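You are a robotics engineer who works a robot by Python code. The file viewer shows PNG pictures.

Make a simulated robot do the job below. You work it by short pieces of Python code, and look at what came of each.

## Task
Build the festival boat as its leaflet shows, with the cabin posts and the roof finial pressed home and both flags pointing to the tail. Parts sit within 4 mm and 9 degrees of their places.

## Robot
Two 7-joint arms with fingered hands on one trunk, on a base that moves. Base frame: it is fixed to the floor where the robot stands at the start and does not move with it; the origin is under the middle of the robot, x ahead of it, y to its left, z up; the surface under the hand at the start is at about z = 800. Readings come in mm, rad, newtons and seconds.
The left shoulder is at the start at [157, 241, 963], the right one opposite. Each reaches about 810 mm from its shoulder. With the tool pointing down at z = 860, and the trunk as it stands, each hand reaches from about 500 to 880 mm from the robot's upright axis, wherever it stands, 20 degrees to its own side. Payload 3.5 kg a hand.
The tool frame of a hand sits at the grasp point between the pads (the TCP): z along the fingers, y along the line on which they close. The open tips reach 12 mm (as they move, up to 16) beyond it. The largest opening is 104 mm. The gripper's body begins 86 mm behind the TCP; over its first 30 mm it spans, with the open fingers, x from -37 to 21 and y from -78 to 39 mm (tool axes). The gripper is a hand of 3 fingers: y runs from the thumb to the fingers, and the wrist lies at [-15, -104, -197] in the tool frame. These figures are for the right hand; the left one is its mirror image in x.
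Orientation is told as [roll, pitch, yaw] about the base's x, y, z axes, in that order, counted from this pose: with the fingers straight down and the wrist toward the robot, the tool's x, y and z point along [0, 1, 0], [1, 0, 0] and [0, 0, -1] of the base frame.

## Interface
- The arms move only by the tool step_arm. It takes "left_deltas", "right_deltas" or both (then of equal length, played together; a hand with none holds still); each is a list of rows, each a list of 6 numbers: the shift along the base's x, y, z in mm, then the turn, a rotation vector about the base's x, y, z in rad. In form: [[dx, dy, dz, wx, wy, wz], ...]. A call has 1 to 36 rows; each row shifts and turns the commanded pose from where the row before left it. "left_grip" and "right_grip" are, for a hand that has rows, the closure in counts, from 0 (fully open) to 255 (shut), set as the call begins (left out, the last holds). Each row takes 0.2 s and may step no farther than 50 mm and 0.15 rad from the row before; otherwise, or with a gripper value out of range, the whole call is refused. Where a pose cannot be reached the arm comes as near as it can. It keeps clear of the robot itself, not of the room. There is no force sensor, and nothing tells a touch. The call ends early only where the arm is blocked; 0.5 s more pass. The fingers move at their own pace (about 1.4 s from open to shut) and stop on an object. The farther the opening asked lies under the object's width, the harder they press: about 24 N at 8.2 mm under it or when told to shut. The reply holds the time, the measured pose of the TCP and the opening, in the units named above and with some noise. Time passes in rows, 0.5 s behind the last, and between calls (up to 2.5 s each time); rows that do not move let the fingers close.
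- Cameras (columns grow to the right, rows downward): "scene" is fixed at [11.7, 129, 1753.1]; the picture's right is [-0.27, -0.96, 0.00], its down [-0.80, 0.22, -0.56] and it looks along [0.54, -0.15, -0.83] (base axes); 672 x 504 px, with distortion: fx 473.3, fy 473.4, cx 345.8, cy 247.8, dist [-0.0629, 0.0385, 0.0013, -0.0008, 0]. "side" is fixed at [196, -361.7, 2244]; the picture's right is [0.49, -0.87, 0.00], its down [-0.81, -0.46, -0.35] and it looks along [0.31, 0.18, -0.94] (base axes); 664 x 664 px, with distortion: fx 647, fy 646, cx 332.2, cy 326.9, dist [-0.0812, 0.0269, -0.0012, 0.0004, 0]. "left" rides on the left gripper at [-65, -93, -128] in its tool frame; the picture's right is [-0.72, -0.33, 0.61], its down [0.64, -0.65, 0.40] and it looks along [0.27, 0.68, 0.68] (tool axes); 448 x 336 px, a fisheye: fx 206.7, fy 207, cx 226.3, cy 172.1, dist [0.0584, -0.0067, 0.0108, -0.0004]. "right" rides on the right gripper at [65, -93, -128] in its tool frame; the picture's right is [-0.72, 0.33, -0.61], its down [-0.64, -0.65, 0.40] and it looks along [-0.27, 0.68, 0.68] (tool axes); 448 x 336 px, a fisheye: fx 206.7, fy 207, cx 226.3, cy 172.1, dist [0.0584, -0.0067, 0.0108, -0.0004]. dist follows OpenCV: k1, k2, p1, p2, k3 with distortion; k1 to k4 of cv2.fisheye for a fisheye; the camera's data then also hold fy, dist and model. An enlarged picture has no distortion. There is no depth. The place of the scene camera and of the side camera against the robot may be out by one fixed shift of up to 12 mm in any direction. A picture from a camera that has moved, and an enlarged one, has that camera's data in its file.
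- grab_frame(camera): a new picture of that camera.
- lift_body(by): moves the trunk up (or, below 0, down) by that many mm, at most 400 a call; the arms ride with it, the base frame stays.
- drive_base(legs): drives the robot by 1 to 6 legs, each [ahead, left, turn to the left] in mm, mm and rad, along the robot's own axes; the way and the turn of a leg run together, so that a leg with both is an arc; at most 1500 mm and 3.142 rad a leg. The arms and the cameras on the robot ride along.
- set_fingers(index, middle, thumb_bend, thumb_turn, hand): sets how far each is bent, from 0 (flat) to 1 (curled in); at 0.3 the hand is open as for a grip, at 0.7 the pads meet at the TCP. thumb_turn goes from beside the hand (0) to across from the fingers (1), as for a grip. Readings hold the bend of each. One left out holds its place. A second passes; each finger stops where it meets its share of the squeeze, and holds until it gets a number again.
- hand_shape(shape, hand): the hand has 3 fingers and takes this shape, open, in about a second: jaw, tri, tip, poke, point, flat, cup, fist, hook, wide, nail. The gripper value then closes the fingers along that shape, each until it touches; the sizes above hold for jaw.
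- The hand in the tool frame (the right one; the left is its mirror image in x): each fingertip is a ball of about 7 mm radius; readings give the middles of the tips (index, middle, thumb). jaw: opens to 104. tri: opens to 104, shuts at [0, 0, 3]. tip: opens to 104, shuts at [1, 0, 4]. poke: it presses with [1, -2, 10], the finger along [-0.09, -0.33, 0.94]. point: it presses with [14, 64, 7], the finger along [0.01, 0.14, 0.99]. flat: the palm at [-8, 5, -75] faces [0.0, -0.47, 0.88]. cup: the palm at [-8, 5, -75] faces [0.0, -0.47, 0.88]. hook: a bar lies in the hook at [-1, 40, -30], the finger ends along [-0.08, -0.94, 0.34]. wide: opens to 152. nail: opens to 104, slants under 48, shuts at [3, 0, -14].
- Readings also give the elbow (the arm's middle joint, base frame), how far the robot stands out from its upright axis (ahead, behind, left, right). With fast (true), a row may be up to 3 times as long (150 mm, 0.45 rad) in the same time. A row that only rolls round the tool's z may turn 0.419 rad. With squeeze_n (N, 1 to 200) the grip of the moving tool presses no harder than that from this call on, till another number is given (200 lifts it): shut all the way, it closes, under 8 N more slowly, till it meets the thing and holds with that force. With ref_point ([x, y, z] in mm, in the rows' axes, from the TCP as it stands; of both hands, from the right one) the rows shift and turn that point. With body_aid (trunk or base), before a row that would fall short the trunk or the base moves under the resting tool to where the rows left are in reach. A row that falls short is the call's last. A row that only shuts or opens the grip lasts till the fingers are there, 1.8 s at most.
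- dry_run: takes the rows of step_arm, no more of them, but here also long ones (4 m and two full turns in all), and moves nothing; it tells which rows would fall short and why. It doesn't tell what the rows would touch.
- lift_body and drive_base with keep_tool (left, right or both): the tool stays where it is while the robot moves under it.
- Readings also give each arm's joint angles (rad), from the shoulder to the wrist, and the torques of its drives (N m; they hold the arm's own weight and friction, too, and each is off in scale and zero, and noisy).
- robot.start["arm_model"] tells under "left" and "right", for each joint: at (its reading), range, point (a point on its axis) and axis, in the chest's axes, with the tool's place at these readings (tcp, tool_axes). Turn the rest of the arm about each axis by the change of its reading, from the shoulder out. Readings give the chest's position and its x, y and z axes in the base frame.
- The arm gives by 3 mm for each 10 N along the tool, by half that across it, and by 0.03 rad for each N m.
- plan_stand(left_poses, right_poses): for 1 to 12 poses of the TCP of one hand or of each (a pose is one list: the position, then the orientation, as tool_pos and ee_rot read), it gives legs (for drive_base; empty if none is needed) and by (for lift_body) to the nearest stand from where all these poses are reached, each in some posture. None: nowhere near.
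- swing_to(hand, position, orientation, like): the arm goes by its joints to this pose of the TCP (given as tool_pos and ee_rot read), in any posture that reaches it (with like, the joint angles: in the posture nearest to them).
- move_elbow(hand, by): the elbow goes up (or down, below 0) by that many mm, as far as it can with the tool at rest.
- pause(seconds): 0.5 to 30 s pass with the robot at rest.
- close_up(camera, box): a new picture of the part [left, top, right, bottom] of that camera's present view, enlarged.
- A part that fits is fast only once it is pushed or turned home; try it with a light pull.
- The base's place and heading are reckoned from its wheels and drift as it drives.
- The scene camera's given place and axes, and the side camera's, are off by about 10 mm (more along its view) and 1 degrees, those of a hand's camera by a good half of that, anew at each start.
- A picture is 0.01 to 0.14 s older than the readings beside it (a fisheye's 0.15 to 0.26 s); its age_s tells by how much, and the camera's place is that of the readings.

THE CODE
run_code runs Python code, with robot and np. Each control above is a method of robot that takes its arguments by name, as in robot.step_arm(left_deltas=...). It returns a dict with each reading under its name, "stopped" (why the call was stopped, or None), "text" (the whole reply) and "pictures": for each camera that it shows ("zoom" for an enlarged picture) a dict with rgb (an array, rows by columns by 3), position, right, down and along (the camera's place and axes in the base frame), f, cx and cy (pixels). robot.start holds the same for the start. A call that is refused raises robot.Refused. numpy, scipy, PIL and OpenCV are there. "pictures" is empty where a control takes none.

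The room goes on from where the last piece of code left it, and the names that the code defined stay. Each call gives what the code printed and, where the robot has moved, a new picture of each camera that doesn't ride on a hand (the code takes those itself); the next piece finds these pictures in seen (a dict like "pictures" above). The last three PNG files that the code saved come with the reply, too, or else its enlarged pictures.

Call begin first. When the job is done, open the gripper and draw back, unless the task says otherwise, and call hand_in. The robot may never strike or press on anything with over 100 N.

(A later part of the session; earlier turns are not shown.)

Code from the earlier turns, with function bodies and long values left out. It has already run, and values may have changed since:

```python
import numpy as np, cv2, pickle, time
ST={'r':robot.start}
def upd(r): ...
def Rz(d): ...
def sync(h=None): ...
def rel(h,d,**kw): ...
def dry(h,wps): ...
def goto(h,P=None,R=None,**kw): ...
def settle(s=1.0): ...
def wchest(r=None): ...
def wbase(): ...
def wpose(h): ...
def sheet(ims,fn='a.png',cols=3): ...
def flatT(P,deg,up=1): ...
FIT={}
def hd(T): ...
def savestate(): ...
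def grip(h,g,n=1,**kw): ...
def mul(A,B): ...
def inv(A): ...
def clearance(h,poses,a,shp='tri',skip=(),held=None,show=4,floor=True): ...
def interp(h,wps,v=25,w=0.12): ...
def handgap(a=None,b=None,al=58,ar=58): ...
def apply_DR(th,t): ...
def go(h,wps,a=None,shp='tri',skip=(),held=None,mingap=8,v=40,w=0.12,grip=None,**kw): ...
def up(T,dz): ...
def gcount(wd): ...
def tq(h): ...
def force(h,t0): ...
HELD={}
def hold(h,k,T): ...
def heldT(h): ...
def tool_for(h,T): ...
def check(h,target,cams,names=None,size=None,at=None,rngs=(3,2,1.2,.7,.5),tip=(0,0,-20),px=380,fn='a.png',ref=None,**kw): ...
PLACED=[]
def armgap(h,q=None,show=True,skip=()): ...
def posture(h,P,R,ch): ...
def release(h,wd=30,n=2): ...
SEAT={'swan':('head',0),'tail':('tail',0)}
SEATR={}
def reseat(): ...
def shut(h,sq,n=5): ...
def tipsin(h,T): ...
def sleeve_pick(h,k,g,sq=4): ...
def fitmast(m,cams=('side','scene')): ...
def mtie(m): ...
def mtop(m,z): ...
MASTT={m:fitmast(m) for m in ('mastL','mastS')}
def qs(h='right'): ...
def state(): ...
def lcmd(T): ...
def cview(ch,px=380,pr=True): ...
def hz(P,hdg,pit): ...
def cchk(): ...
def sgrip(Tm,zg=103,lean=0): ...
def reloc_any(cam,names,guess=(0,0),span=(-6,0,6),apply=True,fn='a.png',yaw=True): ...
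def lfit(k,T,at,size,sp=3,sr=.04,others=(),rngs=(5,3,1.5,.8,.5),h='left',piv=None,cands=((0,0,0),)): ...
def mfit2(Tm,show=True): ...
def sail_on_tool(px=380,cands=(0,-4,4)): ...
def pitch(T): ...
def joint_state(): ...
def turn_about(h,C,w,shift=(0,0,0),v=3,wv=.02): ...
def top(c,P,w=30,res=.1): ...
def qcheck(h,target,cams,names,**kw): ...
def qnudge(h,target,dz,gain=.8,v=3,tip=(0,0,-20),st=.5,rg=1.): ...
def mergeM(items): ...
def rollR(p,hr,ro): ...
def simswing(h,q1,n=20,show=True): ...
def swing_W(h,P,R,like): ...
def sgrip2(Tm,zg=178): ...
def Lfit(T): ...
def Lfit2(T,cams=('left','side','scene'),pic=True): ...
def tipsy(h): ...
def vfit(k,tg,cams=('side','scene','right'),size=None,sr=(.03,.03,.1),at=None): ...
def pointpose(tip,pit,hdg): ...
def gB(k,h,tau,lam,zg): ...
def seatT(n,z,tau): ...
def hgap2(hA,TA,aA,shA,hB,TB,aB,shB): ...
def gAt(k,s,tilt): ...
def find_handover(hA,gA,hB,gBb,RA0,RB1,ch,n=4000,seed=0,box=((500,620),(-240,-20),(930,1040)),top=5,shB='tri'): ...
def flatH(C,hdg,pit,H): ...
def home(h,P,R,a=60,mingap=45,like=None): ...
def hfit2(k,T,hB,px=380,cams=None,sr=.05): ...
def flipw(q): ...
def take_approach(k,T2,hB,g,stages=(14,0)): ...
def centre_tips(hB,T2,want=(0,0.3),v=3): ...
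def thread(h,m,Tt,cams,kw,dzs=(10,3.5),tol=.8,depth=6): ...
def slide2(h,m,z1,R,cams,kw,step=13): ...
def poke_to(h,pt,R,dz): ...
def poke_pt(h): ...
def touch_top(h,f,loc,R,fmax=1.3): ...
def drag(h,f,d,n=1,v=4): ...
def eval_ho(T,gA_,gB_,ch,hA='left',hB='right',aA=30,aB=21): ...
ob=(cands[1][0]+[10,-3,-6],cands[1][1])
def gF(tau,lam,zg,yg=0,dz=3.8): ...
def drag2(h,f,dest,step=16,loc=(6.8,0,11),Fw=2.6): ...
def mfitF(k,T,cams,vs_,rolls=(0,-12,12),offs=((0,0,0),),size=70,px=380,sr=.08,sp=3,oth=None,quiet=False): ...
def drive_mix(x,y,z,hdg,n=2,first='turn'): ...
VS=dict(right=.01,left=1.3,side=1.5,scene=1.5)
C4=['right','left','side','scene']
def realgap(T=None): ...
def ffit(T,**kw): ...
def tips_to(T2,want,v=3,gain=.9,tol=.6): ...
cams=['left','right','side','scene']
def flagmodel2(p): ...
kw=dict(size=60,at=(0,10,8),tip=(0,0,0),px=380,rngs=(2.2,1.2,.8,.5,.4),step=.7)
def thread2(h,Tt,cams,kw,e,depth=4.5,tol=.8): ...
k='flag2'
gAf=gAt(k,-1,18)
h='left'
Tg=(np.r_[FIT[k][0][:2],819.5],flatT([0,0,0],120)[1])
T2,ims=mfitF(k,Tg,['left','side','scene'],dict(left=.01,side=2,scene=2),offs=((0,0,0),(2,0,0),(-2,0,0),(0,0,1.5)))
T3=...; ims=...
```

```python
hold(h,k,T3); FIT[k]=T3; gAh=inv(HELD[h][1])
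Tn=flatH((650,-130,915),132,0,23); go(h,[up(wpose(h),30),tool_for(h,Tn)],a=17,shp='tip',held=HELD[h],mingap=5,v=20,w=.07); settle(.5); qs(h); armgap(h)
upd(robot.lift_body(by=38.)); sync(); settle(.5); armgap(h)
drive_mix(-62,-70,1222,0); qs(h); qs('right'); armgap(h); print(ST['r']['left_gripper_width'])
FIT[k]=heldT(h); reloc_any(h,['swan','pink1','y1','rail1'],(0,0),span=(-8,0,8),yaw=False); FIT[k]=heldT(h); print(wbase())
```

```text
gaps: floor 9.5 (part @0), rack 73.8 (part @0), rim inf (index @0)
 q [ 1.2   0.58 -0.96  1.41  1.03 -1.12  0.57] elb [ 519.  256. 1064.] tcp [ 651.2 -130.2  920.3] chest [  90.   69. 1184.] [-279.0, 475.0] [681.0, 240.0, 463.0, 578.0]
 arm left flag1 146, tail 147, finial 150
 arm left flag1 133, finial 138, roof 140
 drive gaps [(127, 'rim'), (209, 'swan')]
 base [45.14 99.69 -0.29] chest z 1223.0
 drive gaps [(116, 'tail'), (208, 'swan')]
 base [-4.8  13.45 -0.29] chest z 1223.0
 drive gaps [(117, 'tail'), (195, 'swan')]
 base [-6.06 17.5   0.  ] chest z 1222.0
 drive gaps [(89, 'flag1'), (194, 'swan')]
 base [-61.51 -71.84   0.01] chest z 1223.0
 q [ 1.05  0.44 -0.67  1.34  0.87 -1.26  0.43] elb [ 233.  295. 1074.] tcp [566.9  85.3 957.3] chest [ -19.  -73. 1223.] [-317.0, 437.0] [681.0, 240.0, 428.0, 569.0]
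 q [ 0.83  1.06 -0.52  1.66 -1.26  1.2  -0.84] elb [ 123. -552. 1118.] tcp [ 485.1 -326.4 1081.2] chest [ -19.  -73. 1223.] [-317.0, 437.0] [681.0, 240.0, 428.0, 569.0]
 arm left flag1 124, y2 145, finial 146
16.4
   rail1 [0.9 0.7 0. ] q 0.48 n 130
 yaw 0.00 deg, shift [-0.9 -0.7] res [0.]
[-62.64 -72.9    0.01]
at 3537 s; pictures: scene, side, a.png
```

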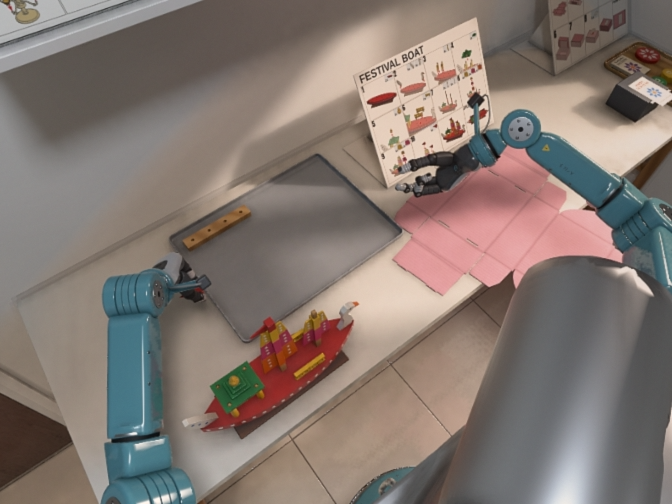

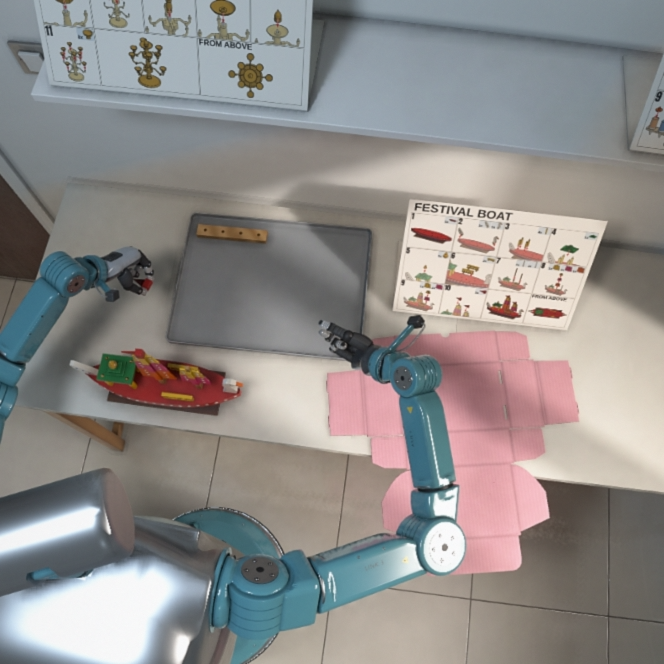

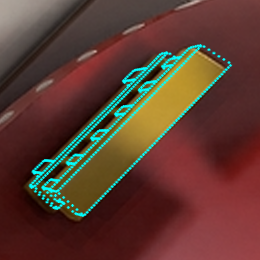

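```python
TH=flatH((582,-12,958),163,0,23); go('left',[tool_for('left',TH)],a=17,shp='tip',held=HELD['left'],mingap=20,v=18,w=.06); settle(.6); qs('left'); armgap('left')
FIT[k]=heldT('left'); reloc_any('left',['swan','pink1','y1','rail1'],(0,0),span=(-8,0,8),yaw=False,apply=False)
reloc_any('right',['swan','pink1','y1','orange','pink2','y2','flag1'],(0,0),span=(-8,0,8),yaw=False,apply=False,fn='b.png')
```

```text
gaps: floor 143.1 (part @1), rail1 inf (index @0), mastS inf (index @0)
 q [ 1.15  0.2  -0.74  1.14  0.8  -1.23  0.43] elb [ 263.  229. 1087.] tcp [582.1 -11.6 964.8] chest [ -20.  -74. 1223.] [-317.0, 437.0] [699.0, 240.0, 358.0, 569.0]
 arm left flag1 67, y2 88, mastL 88
   swan [1.2 1.9 0. ] q 0.69 n 107
 yaw 0.00 deg, shift [-1.2 -1.9] res [0.]
   swan [-10.4  -0.3   0. ] q 0.05 n 9
   pink1 [-8. -8.  0.] q 0.00 n 0
   y1 [-8. -8.  0.] q 0.00 n 0
   orange [-8. -8.  0.] q 0.00 n 0
   pink2 [-2.5  8.5  0. ] q 0.07 n 10
   y2 [-1.3  2.6  0. ] q 0.39 n 57
   flag1 [ 0.4  3.8 -0. ] q 0.53 n 38
 yaw 0.00 deg, shift [-0.4 -3.8] res [0.]
at 3539 s; pictures: scene, side, a.png, b.png
```

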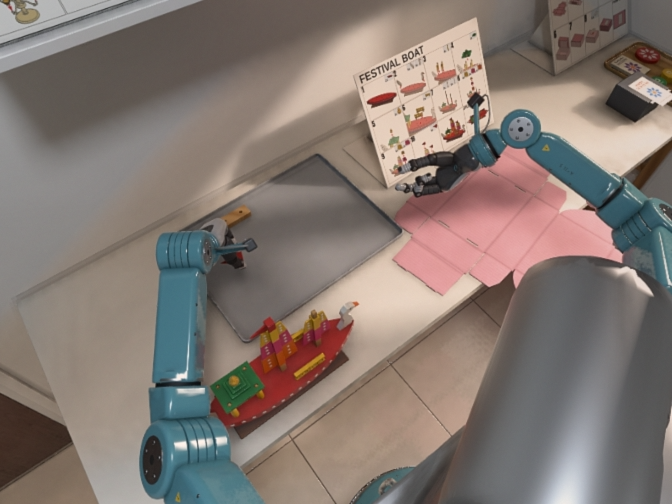

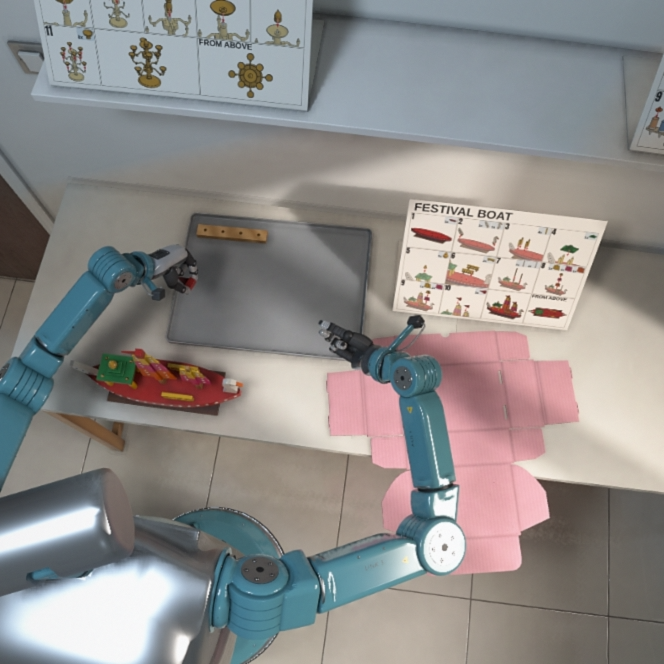

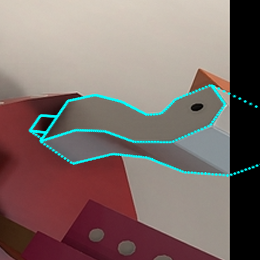

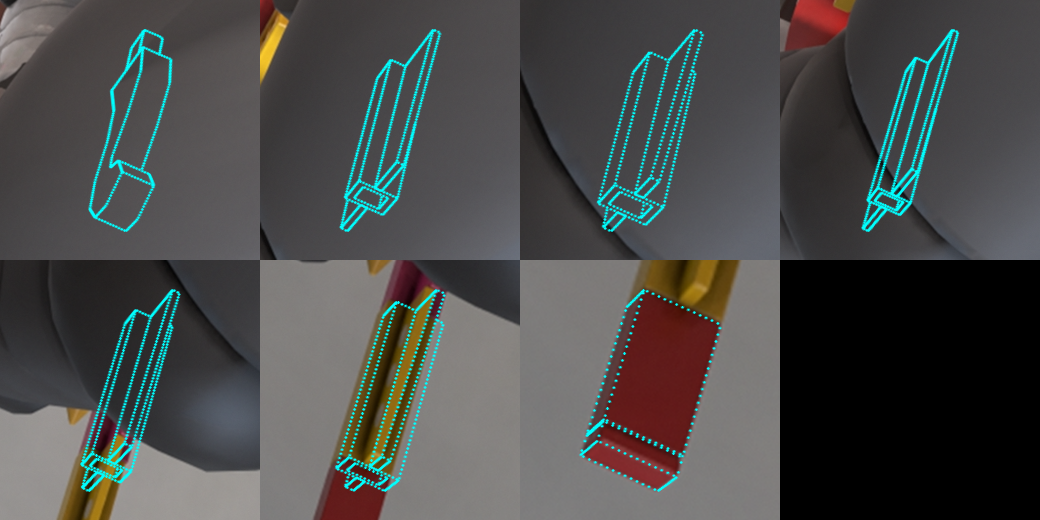

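```python
apply_DR(0.,np.array([-1.,-2.6,0])); sync(); FIT[k]=heldT('left'); hB='right'
gBb=gF(-1,15,11); ch=wchest()
for z in (170,143,125):
    X=mul(seatT('fore',z,1),gBb); p=posture('right',*X,ch); print(z,p[0].round(2),round(p[1],2),end=' '); clearance('right',[X],13,'tip',skip=('mastS',k),show=4)
grip(hB,gcount(26),n=2); B=mul(FIT[k],gBb); wp=[(B[0]-B[1][:,2]*130,B[1]),(B[0]-B[1][:,2]*42,B[1])]
go(hB,wp,shp='tip',mingap=15,v=30); settle(.7); qs(hB); armgap(hB)
T2,ims=mfitF(k,heldT('left'),C4,VS,rolls=(0,),offs=((0,0,0),(2,0,0),(-2,0,0),(0,2,0),(0,-2,0)),sr=.05); sheet(ims,'a.png',cols=4); print(np.round(tipsin('right',T2),1)[::2],np.round(tipsin('left',T2),1)[::2])
for zg in (9,10,11,12): print(zg,realgap(mul(T2,gF(-1,15,zg))))
```

```text
170 [ 1.35  0.42 -1.39  1.16 -0.5   1.53  0.08] 0.48  gaps: y1 49.0 (index @0), y2 56.1 (thumb @0), pink2 60.2 (index @0), flag1 69.4 (index @0)
143 [ 1.31  0.4  -1.4   1.1  -0.53  1.54  0.03] 0.47  gaps: y1 22.3 (index @0), pink2 50.7 (index @0), y2 50.9 (thumb @0), pink1 62.0 (index @0)
125 [ 1.28  0.38 -1.4   1.06 -0.55  1.55 -0.01] 0.45  gaps: y1 5.3 (thumb @0), pink1 44.1 (index @0), pink2 48.6 (index @0), y2 50.9 (thumb @0)
 gaps: flag2 29.4 (index @14), swan 53.3 (palm2 @10), pink1 89.0 (palm2 @13)
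 hands (np.float64(28.8), 'thumb', 'thumb')
 q [ 0.93  0.34 -0.92  1.44 -2.1   0.84 -0.29] elb [ 222. -371. 1036.] tcp [555.2 -53.1 958.8] chest [ -21.  -77. 1223.] [-317.0, 437.0] [699.0, 240.0, 358.0, 397.0]
 arm right swan 118, y1 121, mastS 125
  moved [ 0.2 -1.5 -0.6] [ 0.7 -0.1 -0.1] [193, 127, 195, 78] [214, 150, 321, 166] [0.  1.5 1.1 0.7] alts [593, 592, 592, 592, 590]
[[-21.8 -38.7  23.2]
 [ 19.6 -39.5  24.2]] [[ 0.3  2.  -4. ]
 [ 3.1  0.1 28.8]]
9 (8.6, 'middle', 'thumb')
10 (8.6, 'middle', 'thumb')
11 (8.3, 'thumb', 'thumb')
12 (7.4, 'thumb', 'thumb')
at 3543 s; pictures: scene, side, a.png
```

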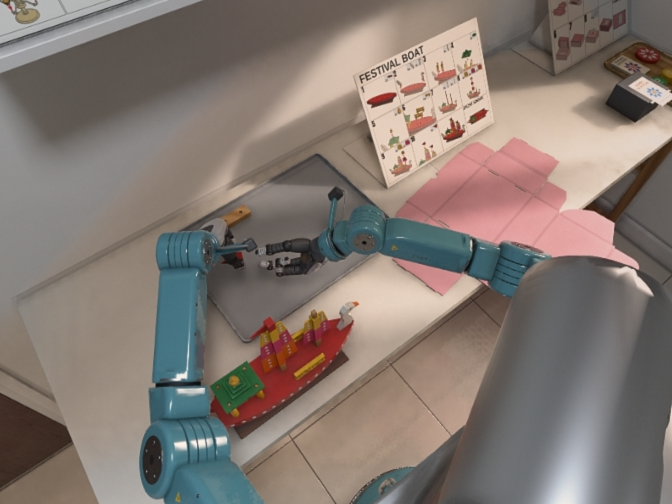

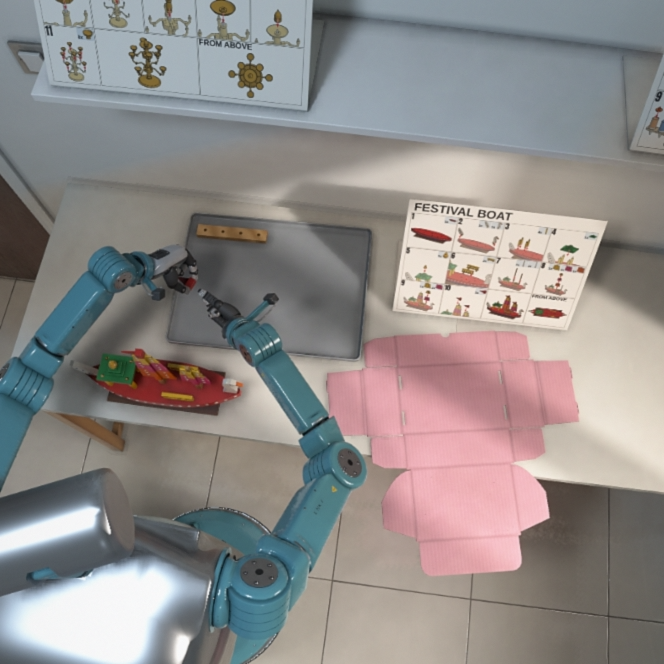

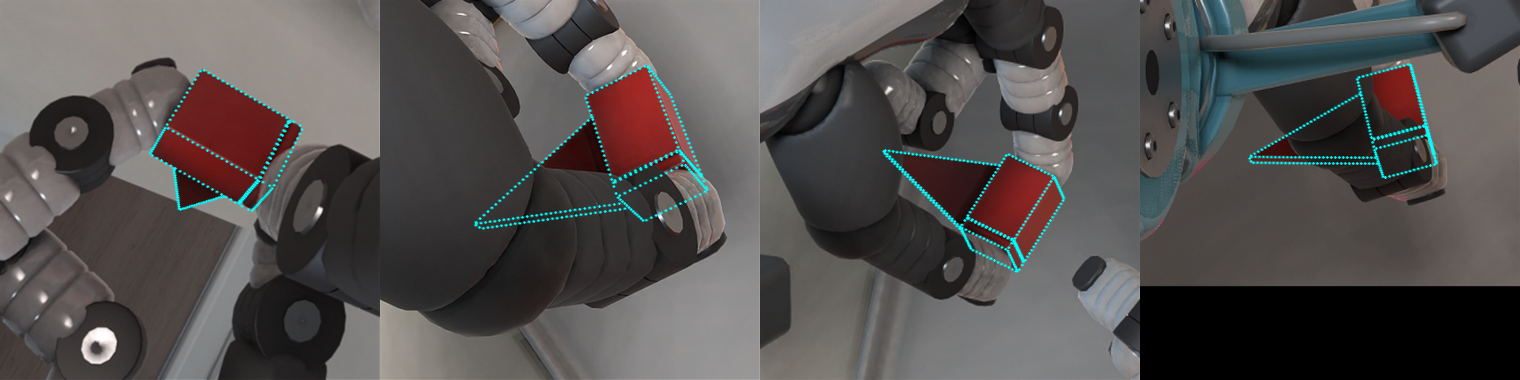

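```python
B=mul(T2,gBb); tA=tq('left')
goto(hB,B[0]-B[1][:,2]*13+B[1][:,1]*1.2,B[1],v=8,w=.04); settle(.6); T2,ims=ffit(T2); print(realgap())
tips_to(T2,(0,0,11.3),v=4); T2,ims=ffit(T2); print(realgap(),force('left',tA),ST['r']['left_gripper_width'])
tips_to(T2,(0,0,11.3)); grip(hB,gcount(19),n=3); settle(.5); T2,ims=ffit(T2); print(realgap(),force('left',tA))
tp=np.array(tipsin(hB,T2)); mid=(tp[0]+tp[2])/2; assert np.linalg.norm(mid-[0,0,11.3])<3 and ST['r']['left_gripper_width']>14
tips_to(T2,(0,.3,11.3),gain=.7,tol=.9); tB=tq(hB); shut(hB,4); print(ST['r']['right_gripper_width'],ST['r']['right_fingertips'],force(hB,tB),force('left',tA),ST['r']['left_gripper_width'])
T2,ims=ffit(T2); sheet(ims,'a.png',cols=4)
```

```text
moved [ 0.5  0.4 -0.6] [-1.1 -0.6 -0.6] [132, 82, 159, 58] [169, 109, 266, 131] [0.  1.1 1.3 1.1] alts [431, 429, 429]
   B tips [[-20.6, -13.2, 12.6], [20.7, -15.1, 12.3]]
(12.2, 'thumb', 'thumb')
  moved [-0.5  0.7 -0.1] [ 0.8 -0.1  0.4] [160, 49, 83, 55] [207, 70, 187, 105] [0.  0.8 2.2 2. ] alts [347, 347, 346]
   B tips [[-20.2, 0.6, 11.0], [21.1, -0.8, 10.9]]
(7.9, 'thumb', 'thumb') [-0.08  0.1   0.18] 16.4
  moved [-0.1 -0.1  0. ] [0.2 0.2 0.1] [121, 38, 76, 39] [166, 64, 190, 102] [0.  0.8 2.1 2. ] alts [274, 272, 270]
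   B tips [[-16.0, -0.5, 11.1], [18.8, -1.5, 11.1]]
(7.0, 'thumb', 'thumb') [-0.04  0.08  0.  ]
7.1 [[0.7, 12.0, 4.5], [-9.3, -2.7, -55.4], [0.2, -13.3, 2.8]] [ 0.81  0.83 -0.63] [-0.22 -0.    0.35] 16.5
  moved [ 0.4 -0.6  0.4] [ 0.6 -0.6 -0.3] [81, 38, 96, 37] [131, 66, 202, 101] [0.  0.8 1.4 1.4] alts [252, 247, 245]
   B tips [[-12.4, 0.2, 10.4], [12.9, -1.0, 10.6]]
at 3552 s; pictures: scene, side, a.png
```

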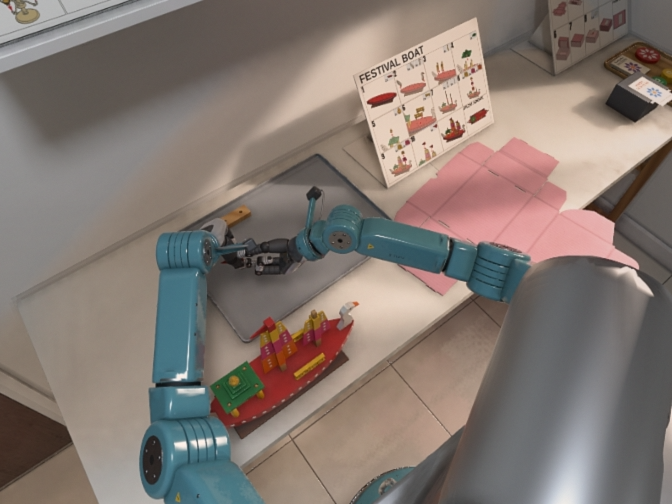

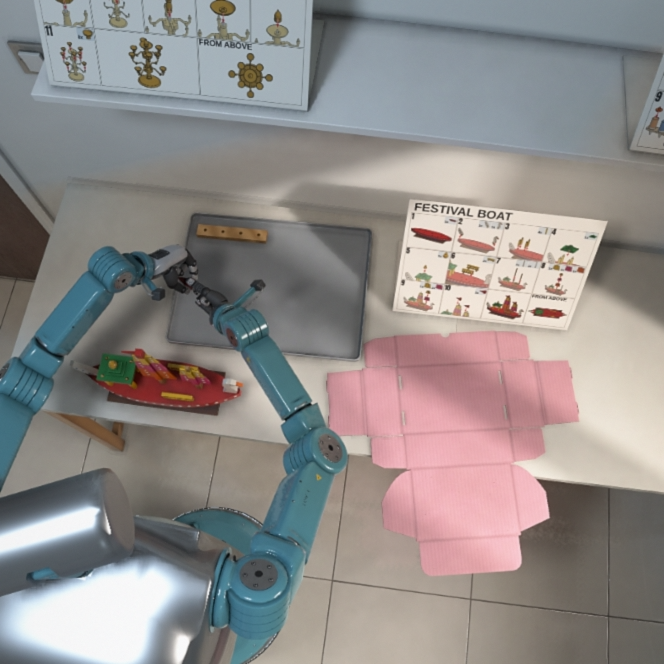

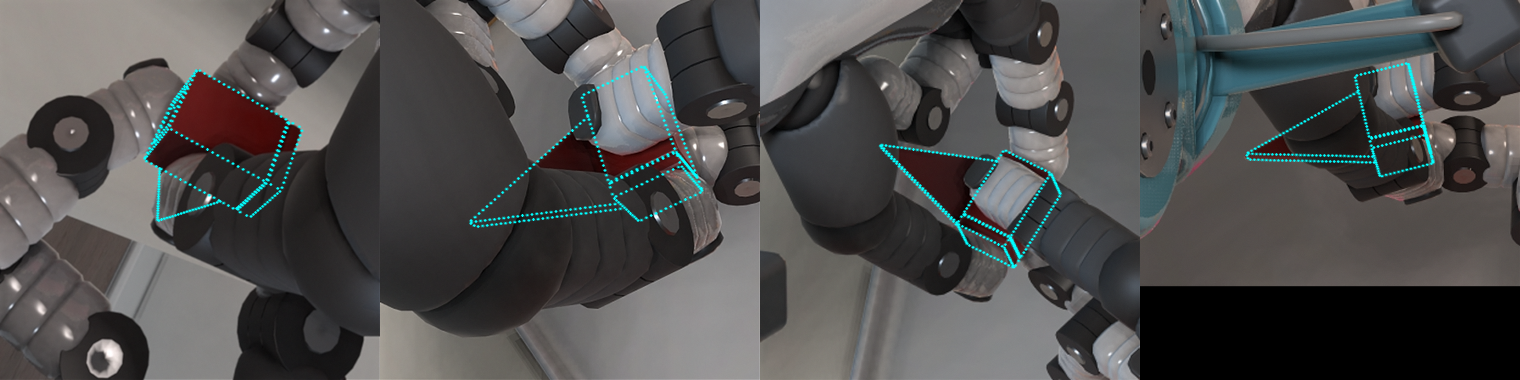

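```python
grip(hB,255,n=3,squeeze_n=6); settle(.6); print(ST['r']['right_gripper_width'],ST['r']['right_fingertips'])
release('left',38,n=6); settle(.6); T2,ims=ffit(T2); hold(hB,k,T2); FIT[k]=T2
P,R=wpose('left'); goto('left',P-R[:,2]*20,R,v=6); goto('left',P-R[:,2]*55,R,v=15); settle(.6); armgap('left')
T2,ims=ffit(heldT(hB)); hold(hB,k,T2); FIT[k]=T2
m='mastS'; Rs=seatT('fore',125,1)[1]
P,R=wpose(hB); Tu=(np.array([520,-120,1010.]),Rz(-35)@Rs); wp=[(P-R[:,2]*50+[0,0,8],R),tool_for(hB,Tu)]
wp2=[tool_for(hB,(np.array([440,-100,1035.]),Rz(-15)@Rs)),tool_for(hB,seatT('fore',168,1)),tool_for(hB,seatT('fore',125,1))]; print(dry(hB,wp+wp2)[:120])
go(hB,wp,a=13,shp='tip',held=HELD[hB],mingap=20,v=22,w=.07); settle(.6); qs(hB); armgap(hB)
T2,ims=ffit(heldT(hB)); hold(hB,k,T2); FIT[k]=T2; sheet(ims,'a.png',cols=4)
MASTT[m]=fitmast(m); topS=mtop(m,142.7)[0]; print(topS)
oth=[tool_for(hB,seatT('fore',z,1)) for z in (170,143,125)]+[wpose(hB),wp2[0]]
print('old observer',min(handgap(ob,p_,27,13) for p_ in oth)); clearance('left',interp('left',[ob]),27,'tip',show=3)
```

```text
8.7 [[0.0, 12.1, 4.7], [-8.1, -2.5, -57.9], [0.2, -13.3, 2.8]]
  moved [-0.  -0.4  0.3] [ 0.2 -1.2 -0.1] [93, 124, 99, 73] [190, 197, 226, 133] [0.  1.  1.9 1.7] alts [389, 382, 381]
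   B tips [[-12.7, 1.0, 11.4], [12.1, -0.1, 9.3]]
 arm left flag1 102, mastL 123, y2 124
  moved [ 0.5 -0.3 -0.1] [ 0.5  1.9 -0.3] [114, 141, 154, 170] [210, 217, 229, 259] [0.  0.8 1.4 1.2] alts [579, 578, 576]
   B tips [[-12.9, 1.1, 11.6], [11.9, -0.1, 10.3]]
every row is in reach
right fingertips at the last pose, as now bent (base frame): [[355.0, 124.0, 988.0], [397.0, 80.0,
 gaps: swan 75.9 (palm2 @6), y1 83.5 (palm2 @8), pink1 87.1 (palm2 @6)
 hands (np.float64(35.1), 'thumb', 'thumb')
 q [ 1.    0.36 -0.58  1.09 -1.12  1.42  0.38] elb [ 239. -385. 1056.] tcp [ 516.2 -124.6 1023. ] chest [ -21.  -77. 1223.] [-317.0, 437.0] [705.0, 240.0, 364.0, 405.0]
 arm right floor 206, swan 218, rim 225
  moved [0.3 0.7 0.2] [ 0.5 -1.4  0.2] [113, 280, 229, 223] [193, 342, 325, 315] [0.  0.9 0.6 1. ] alts [845, 844, 843]
   B tips [[-12.6, 0.7, 11.5], [12.2, -0.6, 9.9]]
  mastS foot [-0.03 -0.19  0.19] top [-0.14  0.04  0.19] ang [-0.09 -0.05 -0.25] [68, 70] [108, 116]
[386.6  -63.33 992.96]
old observer (np.float64(90.1), 'index', 'index')
 gaps: flag1 53.3 (cam @6), y2 54.3 (cam @6), mastL 57.9 (cam @6)
at 3565 s; pictures: scene, side, a.png
```

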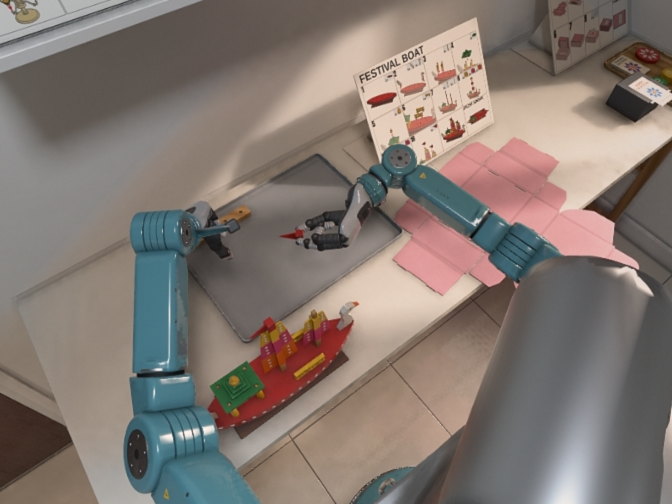

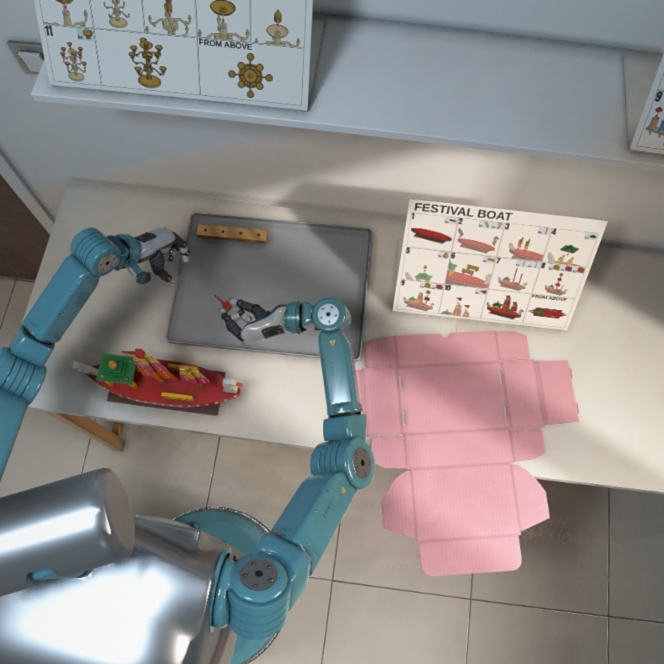

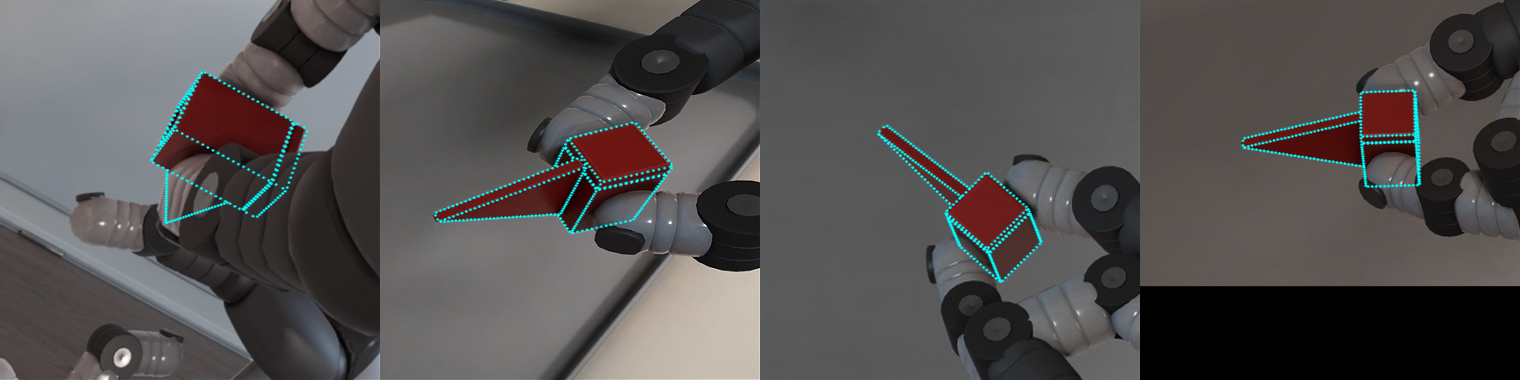

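```python
go('left',[(ob[0]+[4,0,0],ob[1])],shp='tip',mingap=35,v=22); settle(.6); qs('left'); armgap('left')
Tt=(topS,Rs)
go(hB,[tool_for(hB,(np.array([440,-100,1035.]),Rz(-15)@Rs)),tool_for(hB,up(Tt,24))],a=13,shp='tip',held=HELD[hB],mingap=12,v=20,w=.07); settle(.8); qs(hB); armgap(hB)
kw0=dict(size=80,at=(0,8,0),tip=(0,0,0),px=380,rngs=(4,2.5,1.5,1,.7,.5),step=.8)
e,ang=check(hB,Tt,cams,mtie(m),**kw0)
qnudge(hB,Tt,9,tip=(0,0,0)); settle(.5); e,ang=check(hB,Tt,cams,mtie(m),**kw0)
```

```text
gaps: flag1 57.2 (cam @6), y2 57.8 (cam @6), mastL 61.5 (cam @6)
 q [ 1.05  0.18 -0.57  0.86  1.35 -1.32 -0.44] elb [ 251.  226. 1062.] tcp [511.2 -22.  909.4] chest [ -21.  -77. 1223.] [-317.0, 437.0] [649.0, 240.0, 349.0, 405.0]
 arm left flag1 68, finial 77, y2 88
 gaps: mastS 24.3 (part @7), y2 26.5 (part @7), pink2 38.7 (part @7)
 q [ 1.03  0.23 -0.71  1.12 -1.03  1.81  0.35] elb [ 248. -346. 1057.] tcp [ 386.4  -65.2 1027.7] chest [ -20.  -77. 1221.] [-317.0, 437.0] [649.0, 240.0, 349.0, 367.0]
 arm right swan 166, y1 182, mastS 187
 tie left 128/511 [ 0.62  0.38 -0.07]
 tie right 101/269 [0.37 0.71 0.47]
 fit inl ['le 258/352', 'ri 87/196', 'si 225/335', 'sc 287/343'] sd [0.1  0.09 0.14] [0.12 0.2  0.11] shift [0.44 0.14 0.06 0.03]
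 in hand shifted [0.05 0.3  0.42] [-0.81  0.74 -2.25] 
 TIP-target [ 0.15  2.05 22.72] ang [-0.97  0.64 -2.39]
 tie left 127/522 [ 0.94  0.4  -0.27]
 tie right 130/260 [ 0.04  0.5  -0.15]
 fit inl ['le 251/350', 'ri 101/216', 'si 218/322', 'sc 298/343'] sd [0.1  0.09 0.14] [0.12 0.2  0.11] shift [0.76 0.06 0.05 0.05]
 in hand shifted [-0.59  0.31 -0.58] [ 0.12 -0.04  0.07] 
 TIP-target [ 0.15 -0.33 11.63] ang [-0.    0.08 -0.02]
at 3572 s; pictures: scene, side, a.png
```

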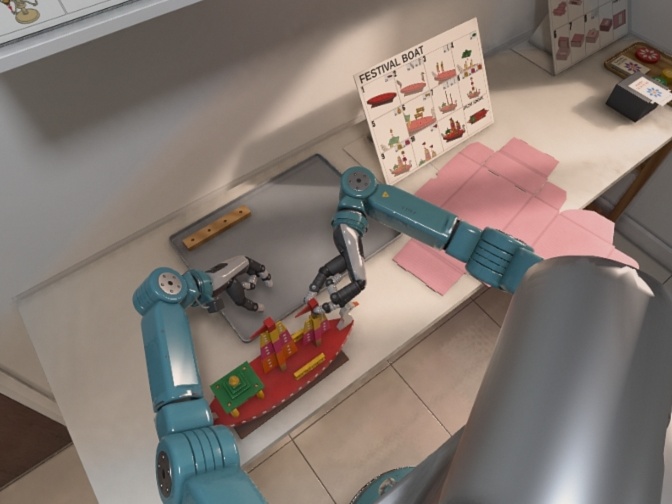

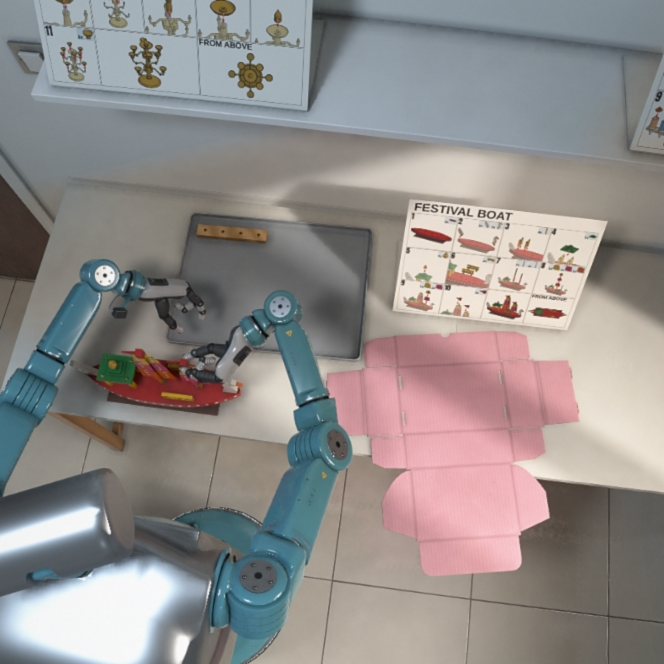

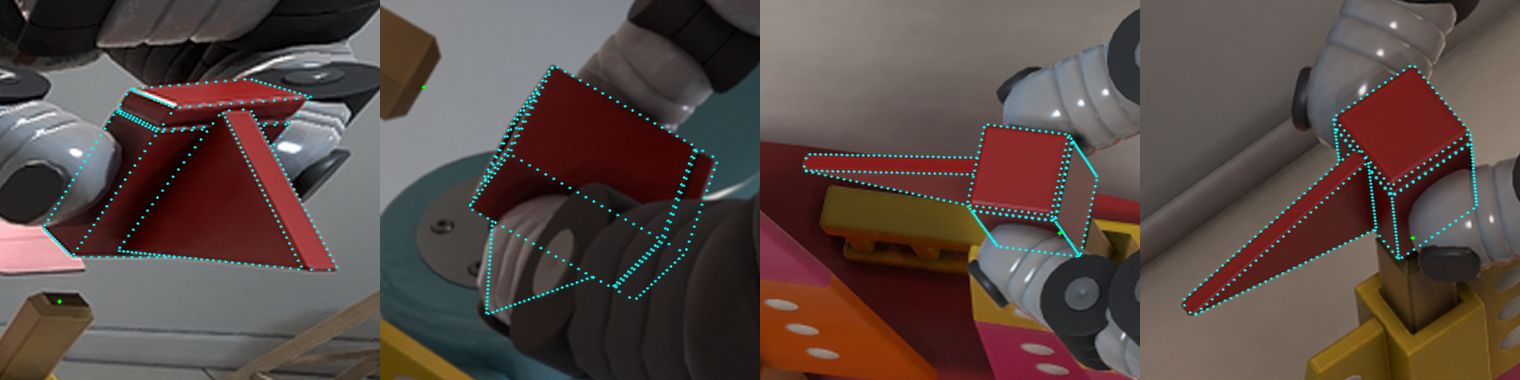

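```python
e=thread2(hB,Tt,cams,kw,e); qs(hB)
if e[2]<-3 and np.linalg.norm(e[:2])<1.8: ok=slide2(hB,m,126.3,Rs,cams,kw,step=6); print(ok)
```

```text
t 3573.9 tip [0.4  1.12 2.77] ang [ 0.1 -0.1  0. ] tips x [-12.9   6.4  11.9] ['le 306/389', 'ri 108/230', 'si 255
  t 3575.1 tip [-0.83 -0.74  5.34] ang [ 0.  -0.1 -0. ] tips x [-13.4   6.   11.4] ['le 308/390', 'ri 113/232', 'si 251
  t 3576.3 tip [ 0.76 -0.84  2.65] ang [ 0.5 -0.4  1.2] tips x [-11.8   4.7  11.3] ['le 308/389', 'ri 102/219', 'si 265
  t 3577.5 tip [-0.22 -0.17  5.76] ang [ 0.4 -0.5  1.2] tips x [-11.2   5.3  11.9] ['le 306/392', 'ri 107/219', 'si 254
  t 3578.6 tip [-0.99  0.42  2.11] ang [ 0.5 -0.4  1.2] tips x [-11.9   4.6  11.2] ['le 306/386', 'ri 102/217', 'si 256
  t 3579.9 tip [0.45 0.63 4.52] ang [ 0.4 -0.4  1.2] tips x [-11.6   4.9  11.5] ['le 314/389', 'ri 106/217', 'si 258
  t 3580.9 tip [-0.19 -0.17  2.6 ] ang [ 0.5 -0.4  1.2] tips x [-11.4   5.1  11.8] ['le 289/389', 'ri 102/219', 'si 255
not centred
 q [ 1.05  0.22 -0.77  1.03 -1.02  1.84  0.23] elb [ 252. -343. 1061.] tcp [ 385.8  -68.5 1007.6] chest [ -21.  -77. 1224.] [-317.0, 437.0] [649.0, 240.0, 349.0, 364.0]
at 3581 s; pictures: scene, side, a.png
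```

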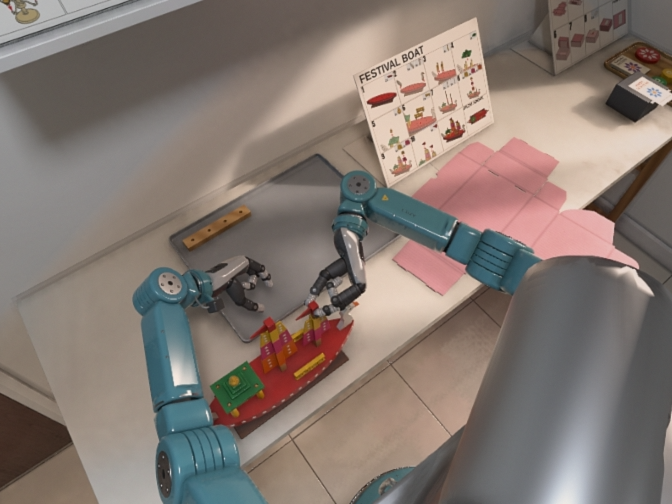

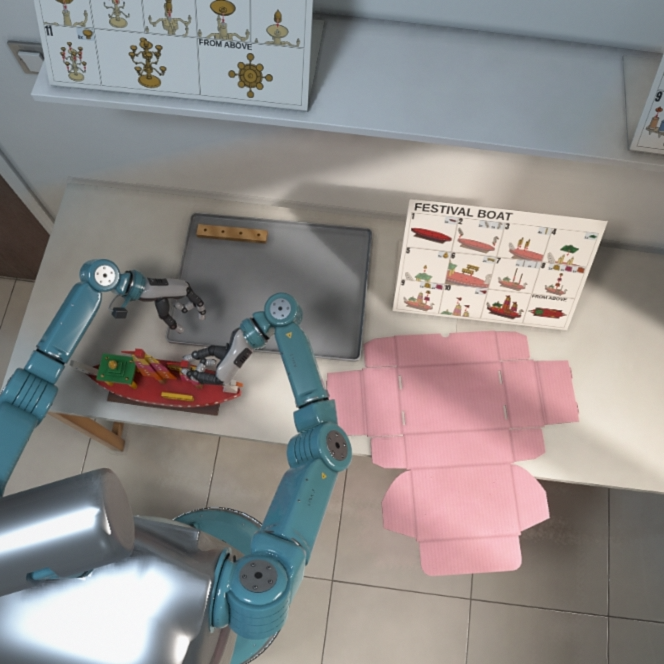

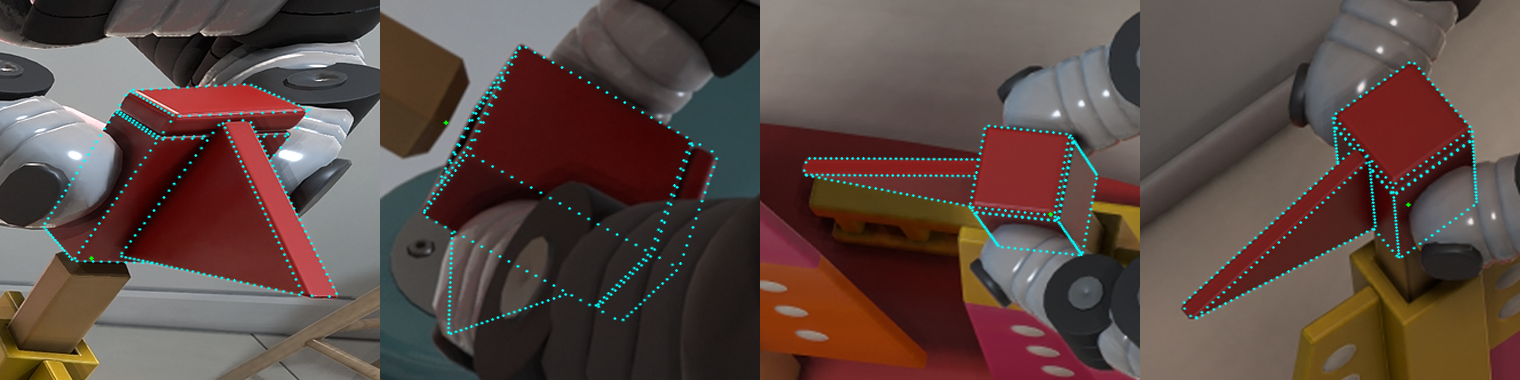

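```python
e=thread2(hB,Tt,cams,kw,e); qs(hB)
if e[2]<-3 and np.linalg.norm(e[:2])<1.8: ok=slide2(hB,m,126.3,Rs,cams,kw,step=6); print(ok)
```

```text
F [-0.3  0.1 -0. ]
 F [ 0.3 -0.1  0.5]
  t 3583.3 tip [ 1.8  -0.09 -4.36] ang [ 0.5 -0.3  1.3] tips x [-12.3   4.2  10.8] ['le 300/386', 'ri 85/181', 'si 248/
 q [ 1.07  0.23 -0.82  1.   -0.99  1.83  0.19] elb [ 253. -343. 1066.] tcp [ 386.9  -67.6 1000.9] chest [ -21.  -75. 1223.] [-317.0, 437.0] [649.0, 240.0, 349.0, 365.0]
  t 3584.0 tip [ 0.79  0.44 -0.1 ] ang [ 0.4 -0.5  1.3] tips x [-11.6   4.9  11.6] ['le 303/384', 'ri 94/180', 'si 253/
     z 132.2 slip 0.7 F [ 0.2 -0.3  0.2]
  t 3584.8 tip [-1.28  0.03 -0.25] ang [ 0.8 -0.1  1.4] tips x [-11.6   4.6  11.5] ['le 272/383', 'ri 68/120', 'si 255/
     z 126.0 slip 0.8 F [-0.3  1.4 -0.2]
True
at 3585 s; pictures: scene, side, a.png
```

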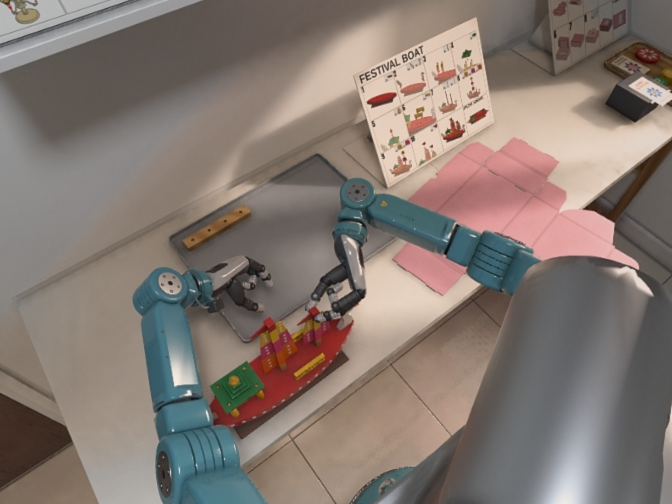

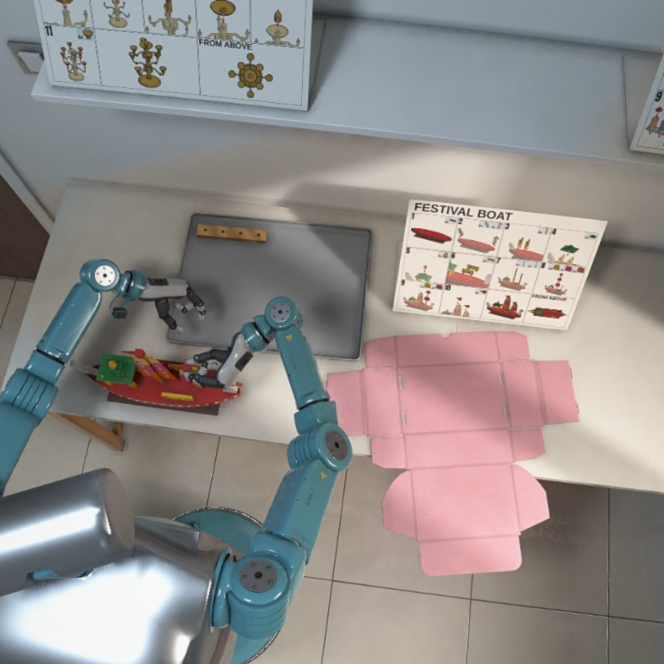

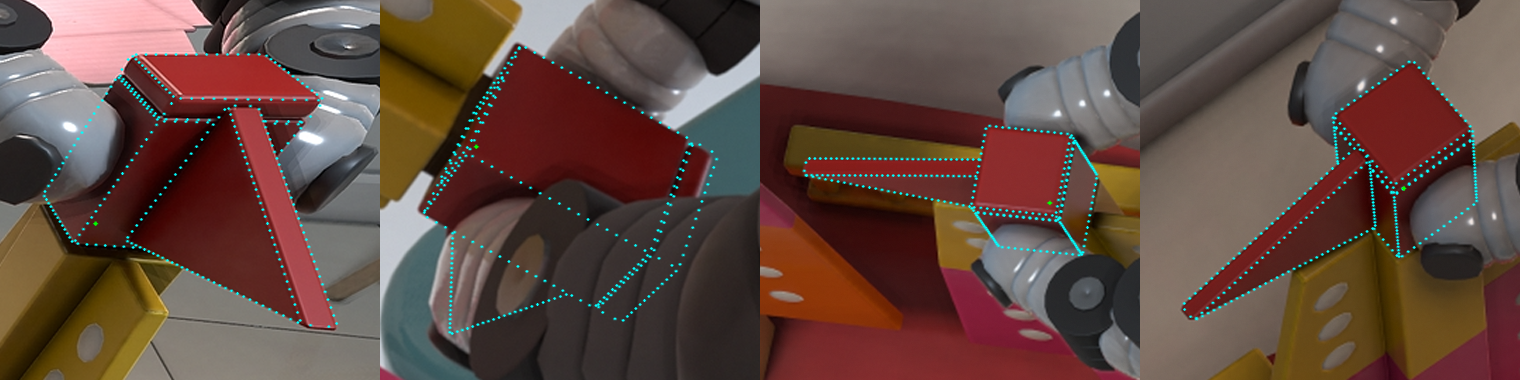

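```python
release(hB,30,n=5); settle(.8)
P,R=wpose(hB); goto(hB,P-R[:,2]*20+[0,0,3],R,v=6); go(hB,[(P-R[:,2]*65+[0,0,20],R)],shp='tip',mingap=8,v=15,skip=(k,)); settle(.6)
PLACED.append(k); SEAT[k]=('fore',125.); SEATR[k]=np.eye(3); reseat()
ims=vfit(k,FIT[k],cams=('side','scene','right','left'),size=70)+vfit('y1',FIT['y1'],cams=('side','scene','right','left')); sheet(ims,'a.png',cols=4); savestate()
vfit('pink1',FIT['pink1'],cams=('side','scene','left'));
```

```text
gaps: mastS 14.1 (thumb @0), y1 19.4 (thumb @0), pink1 55.6 (thumb @0)
  flag2   off [-0.5 -0.   0.1] deg [ 0.   0.  -0.5] [142, 158, 109, 131] [189, 193, 191, 190]
  y1      off [-0.7  0.2  0.4] deg [ 0.   0.1 -0.3] [146, 150, 163, 150] [235, 228, 210, 204]
  pink1   off [-0.4  0.2  0.5] deg [-0.   0.1  0.2] [174, 216, 168] [246, 251, 251]
at 3591 s; pictures: scene, side, a.png
```

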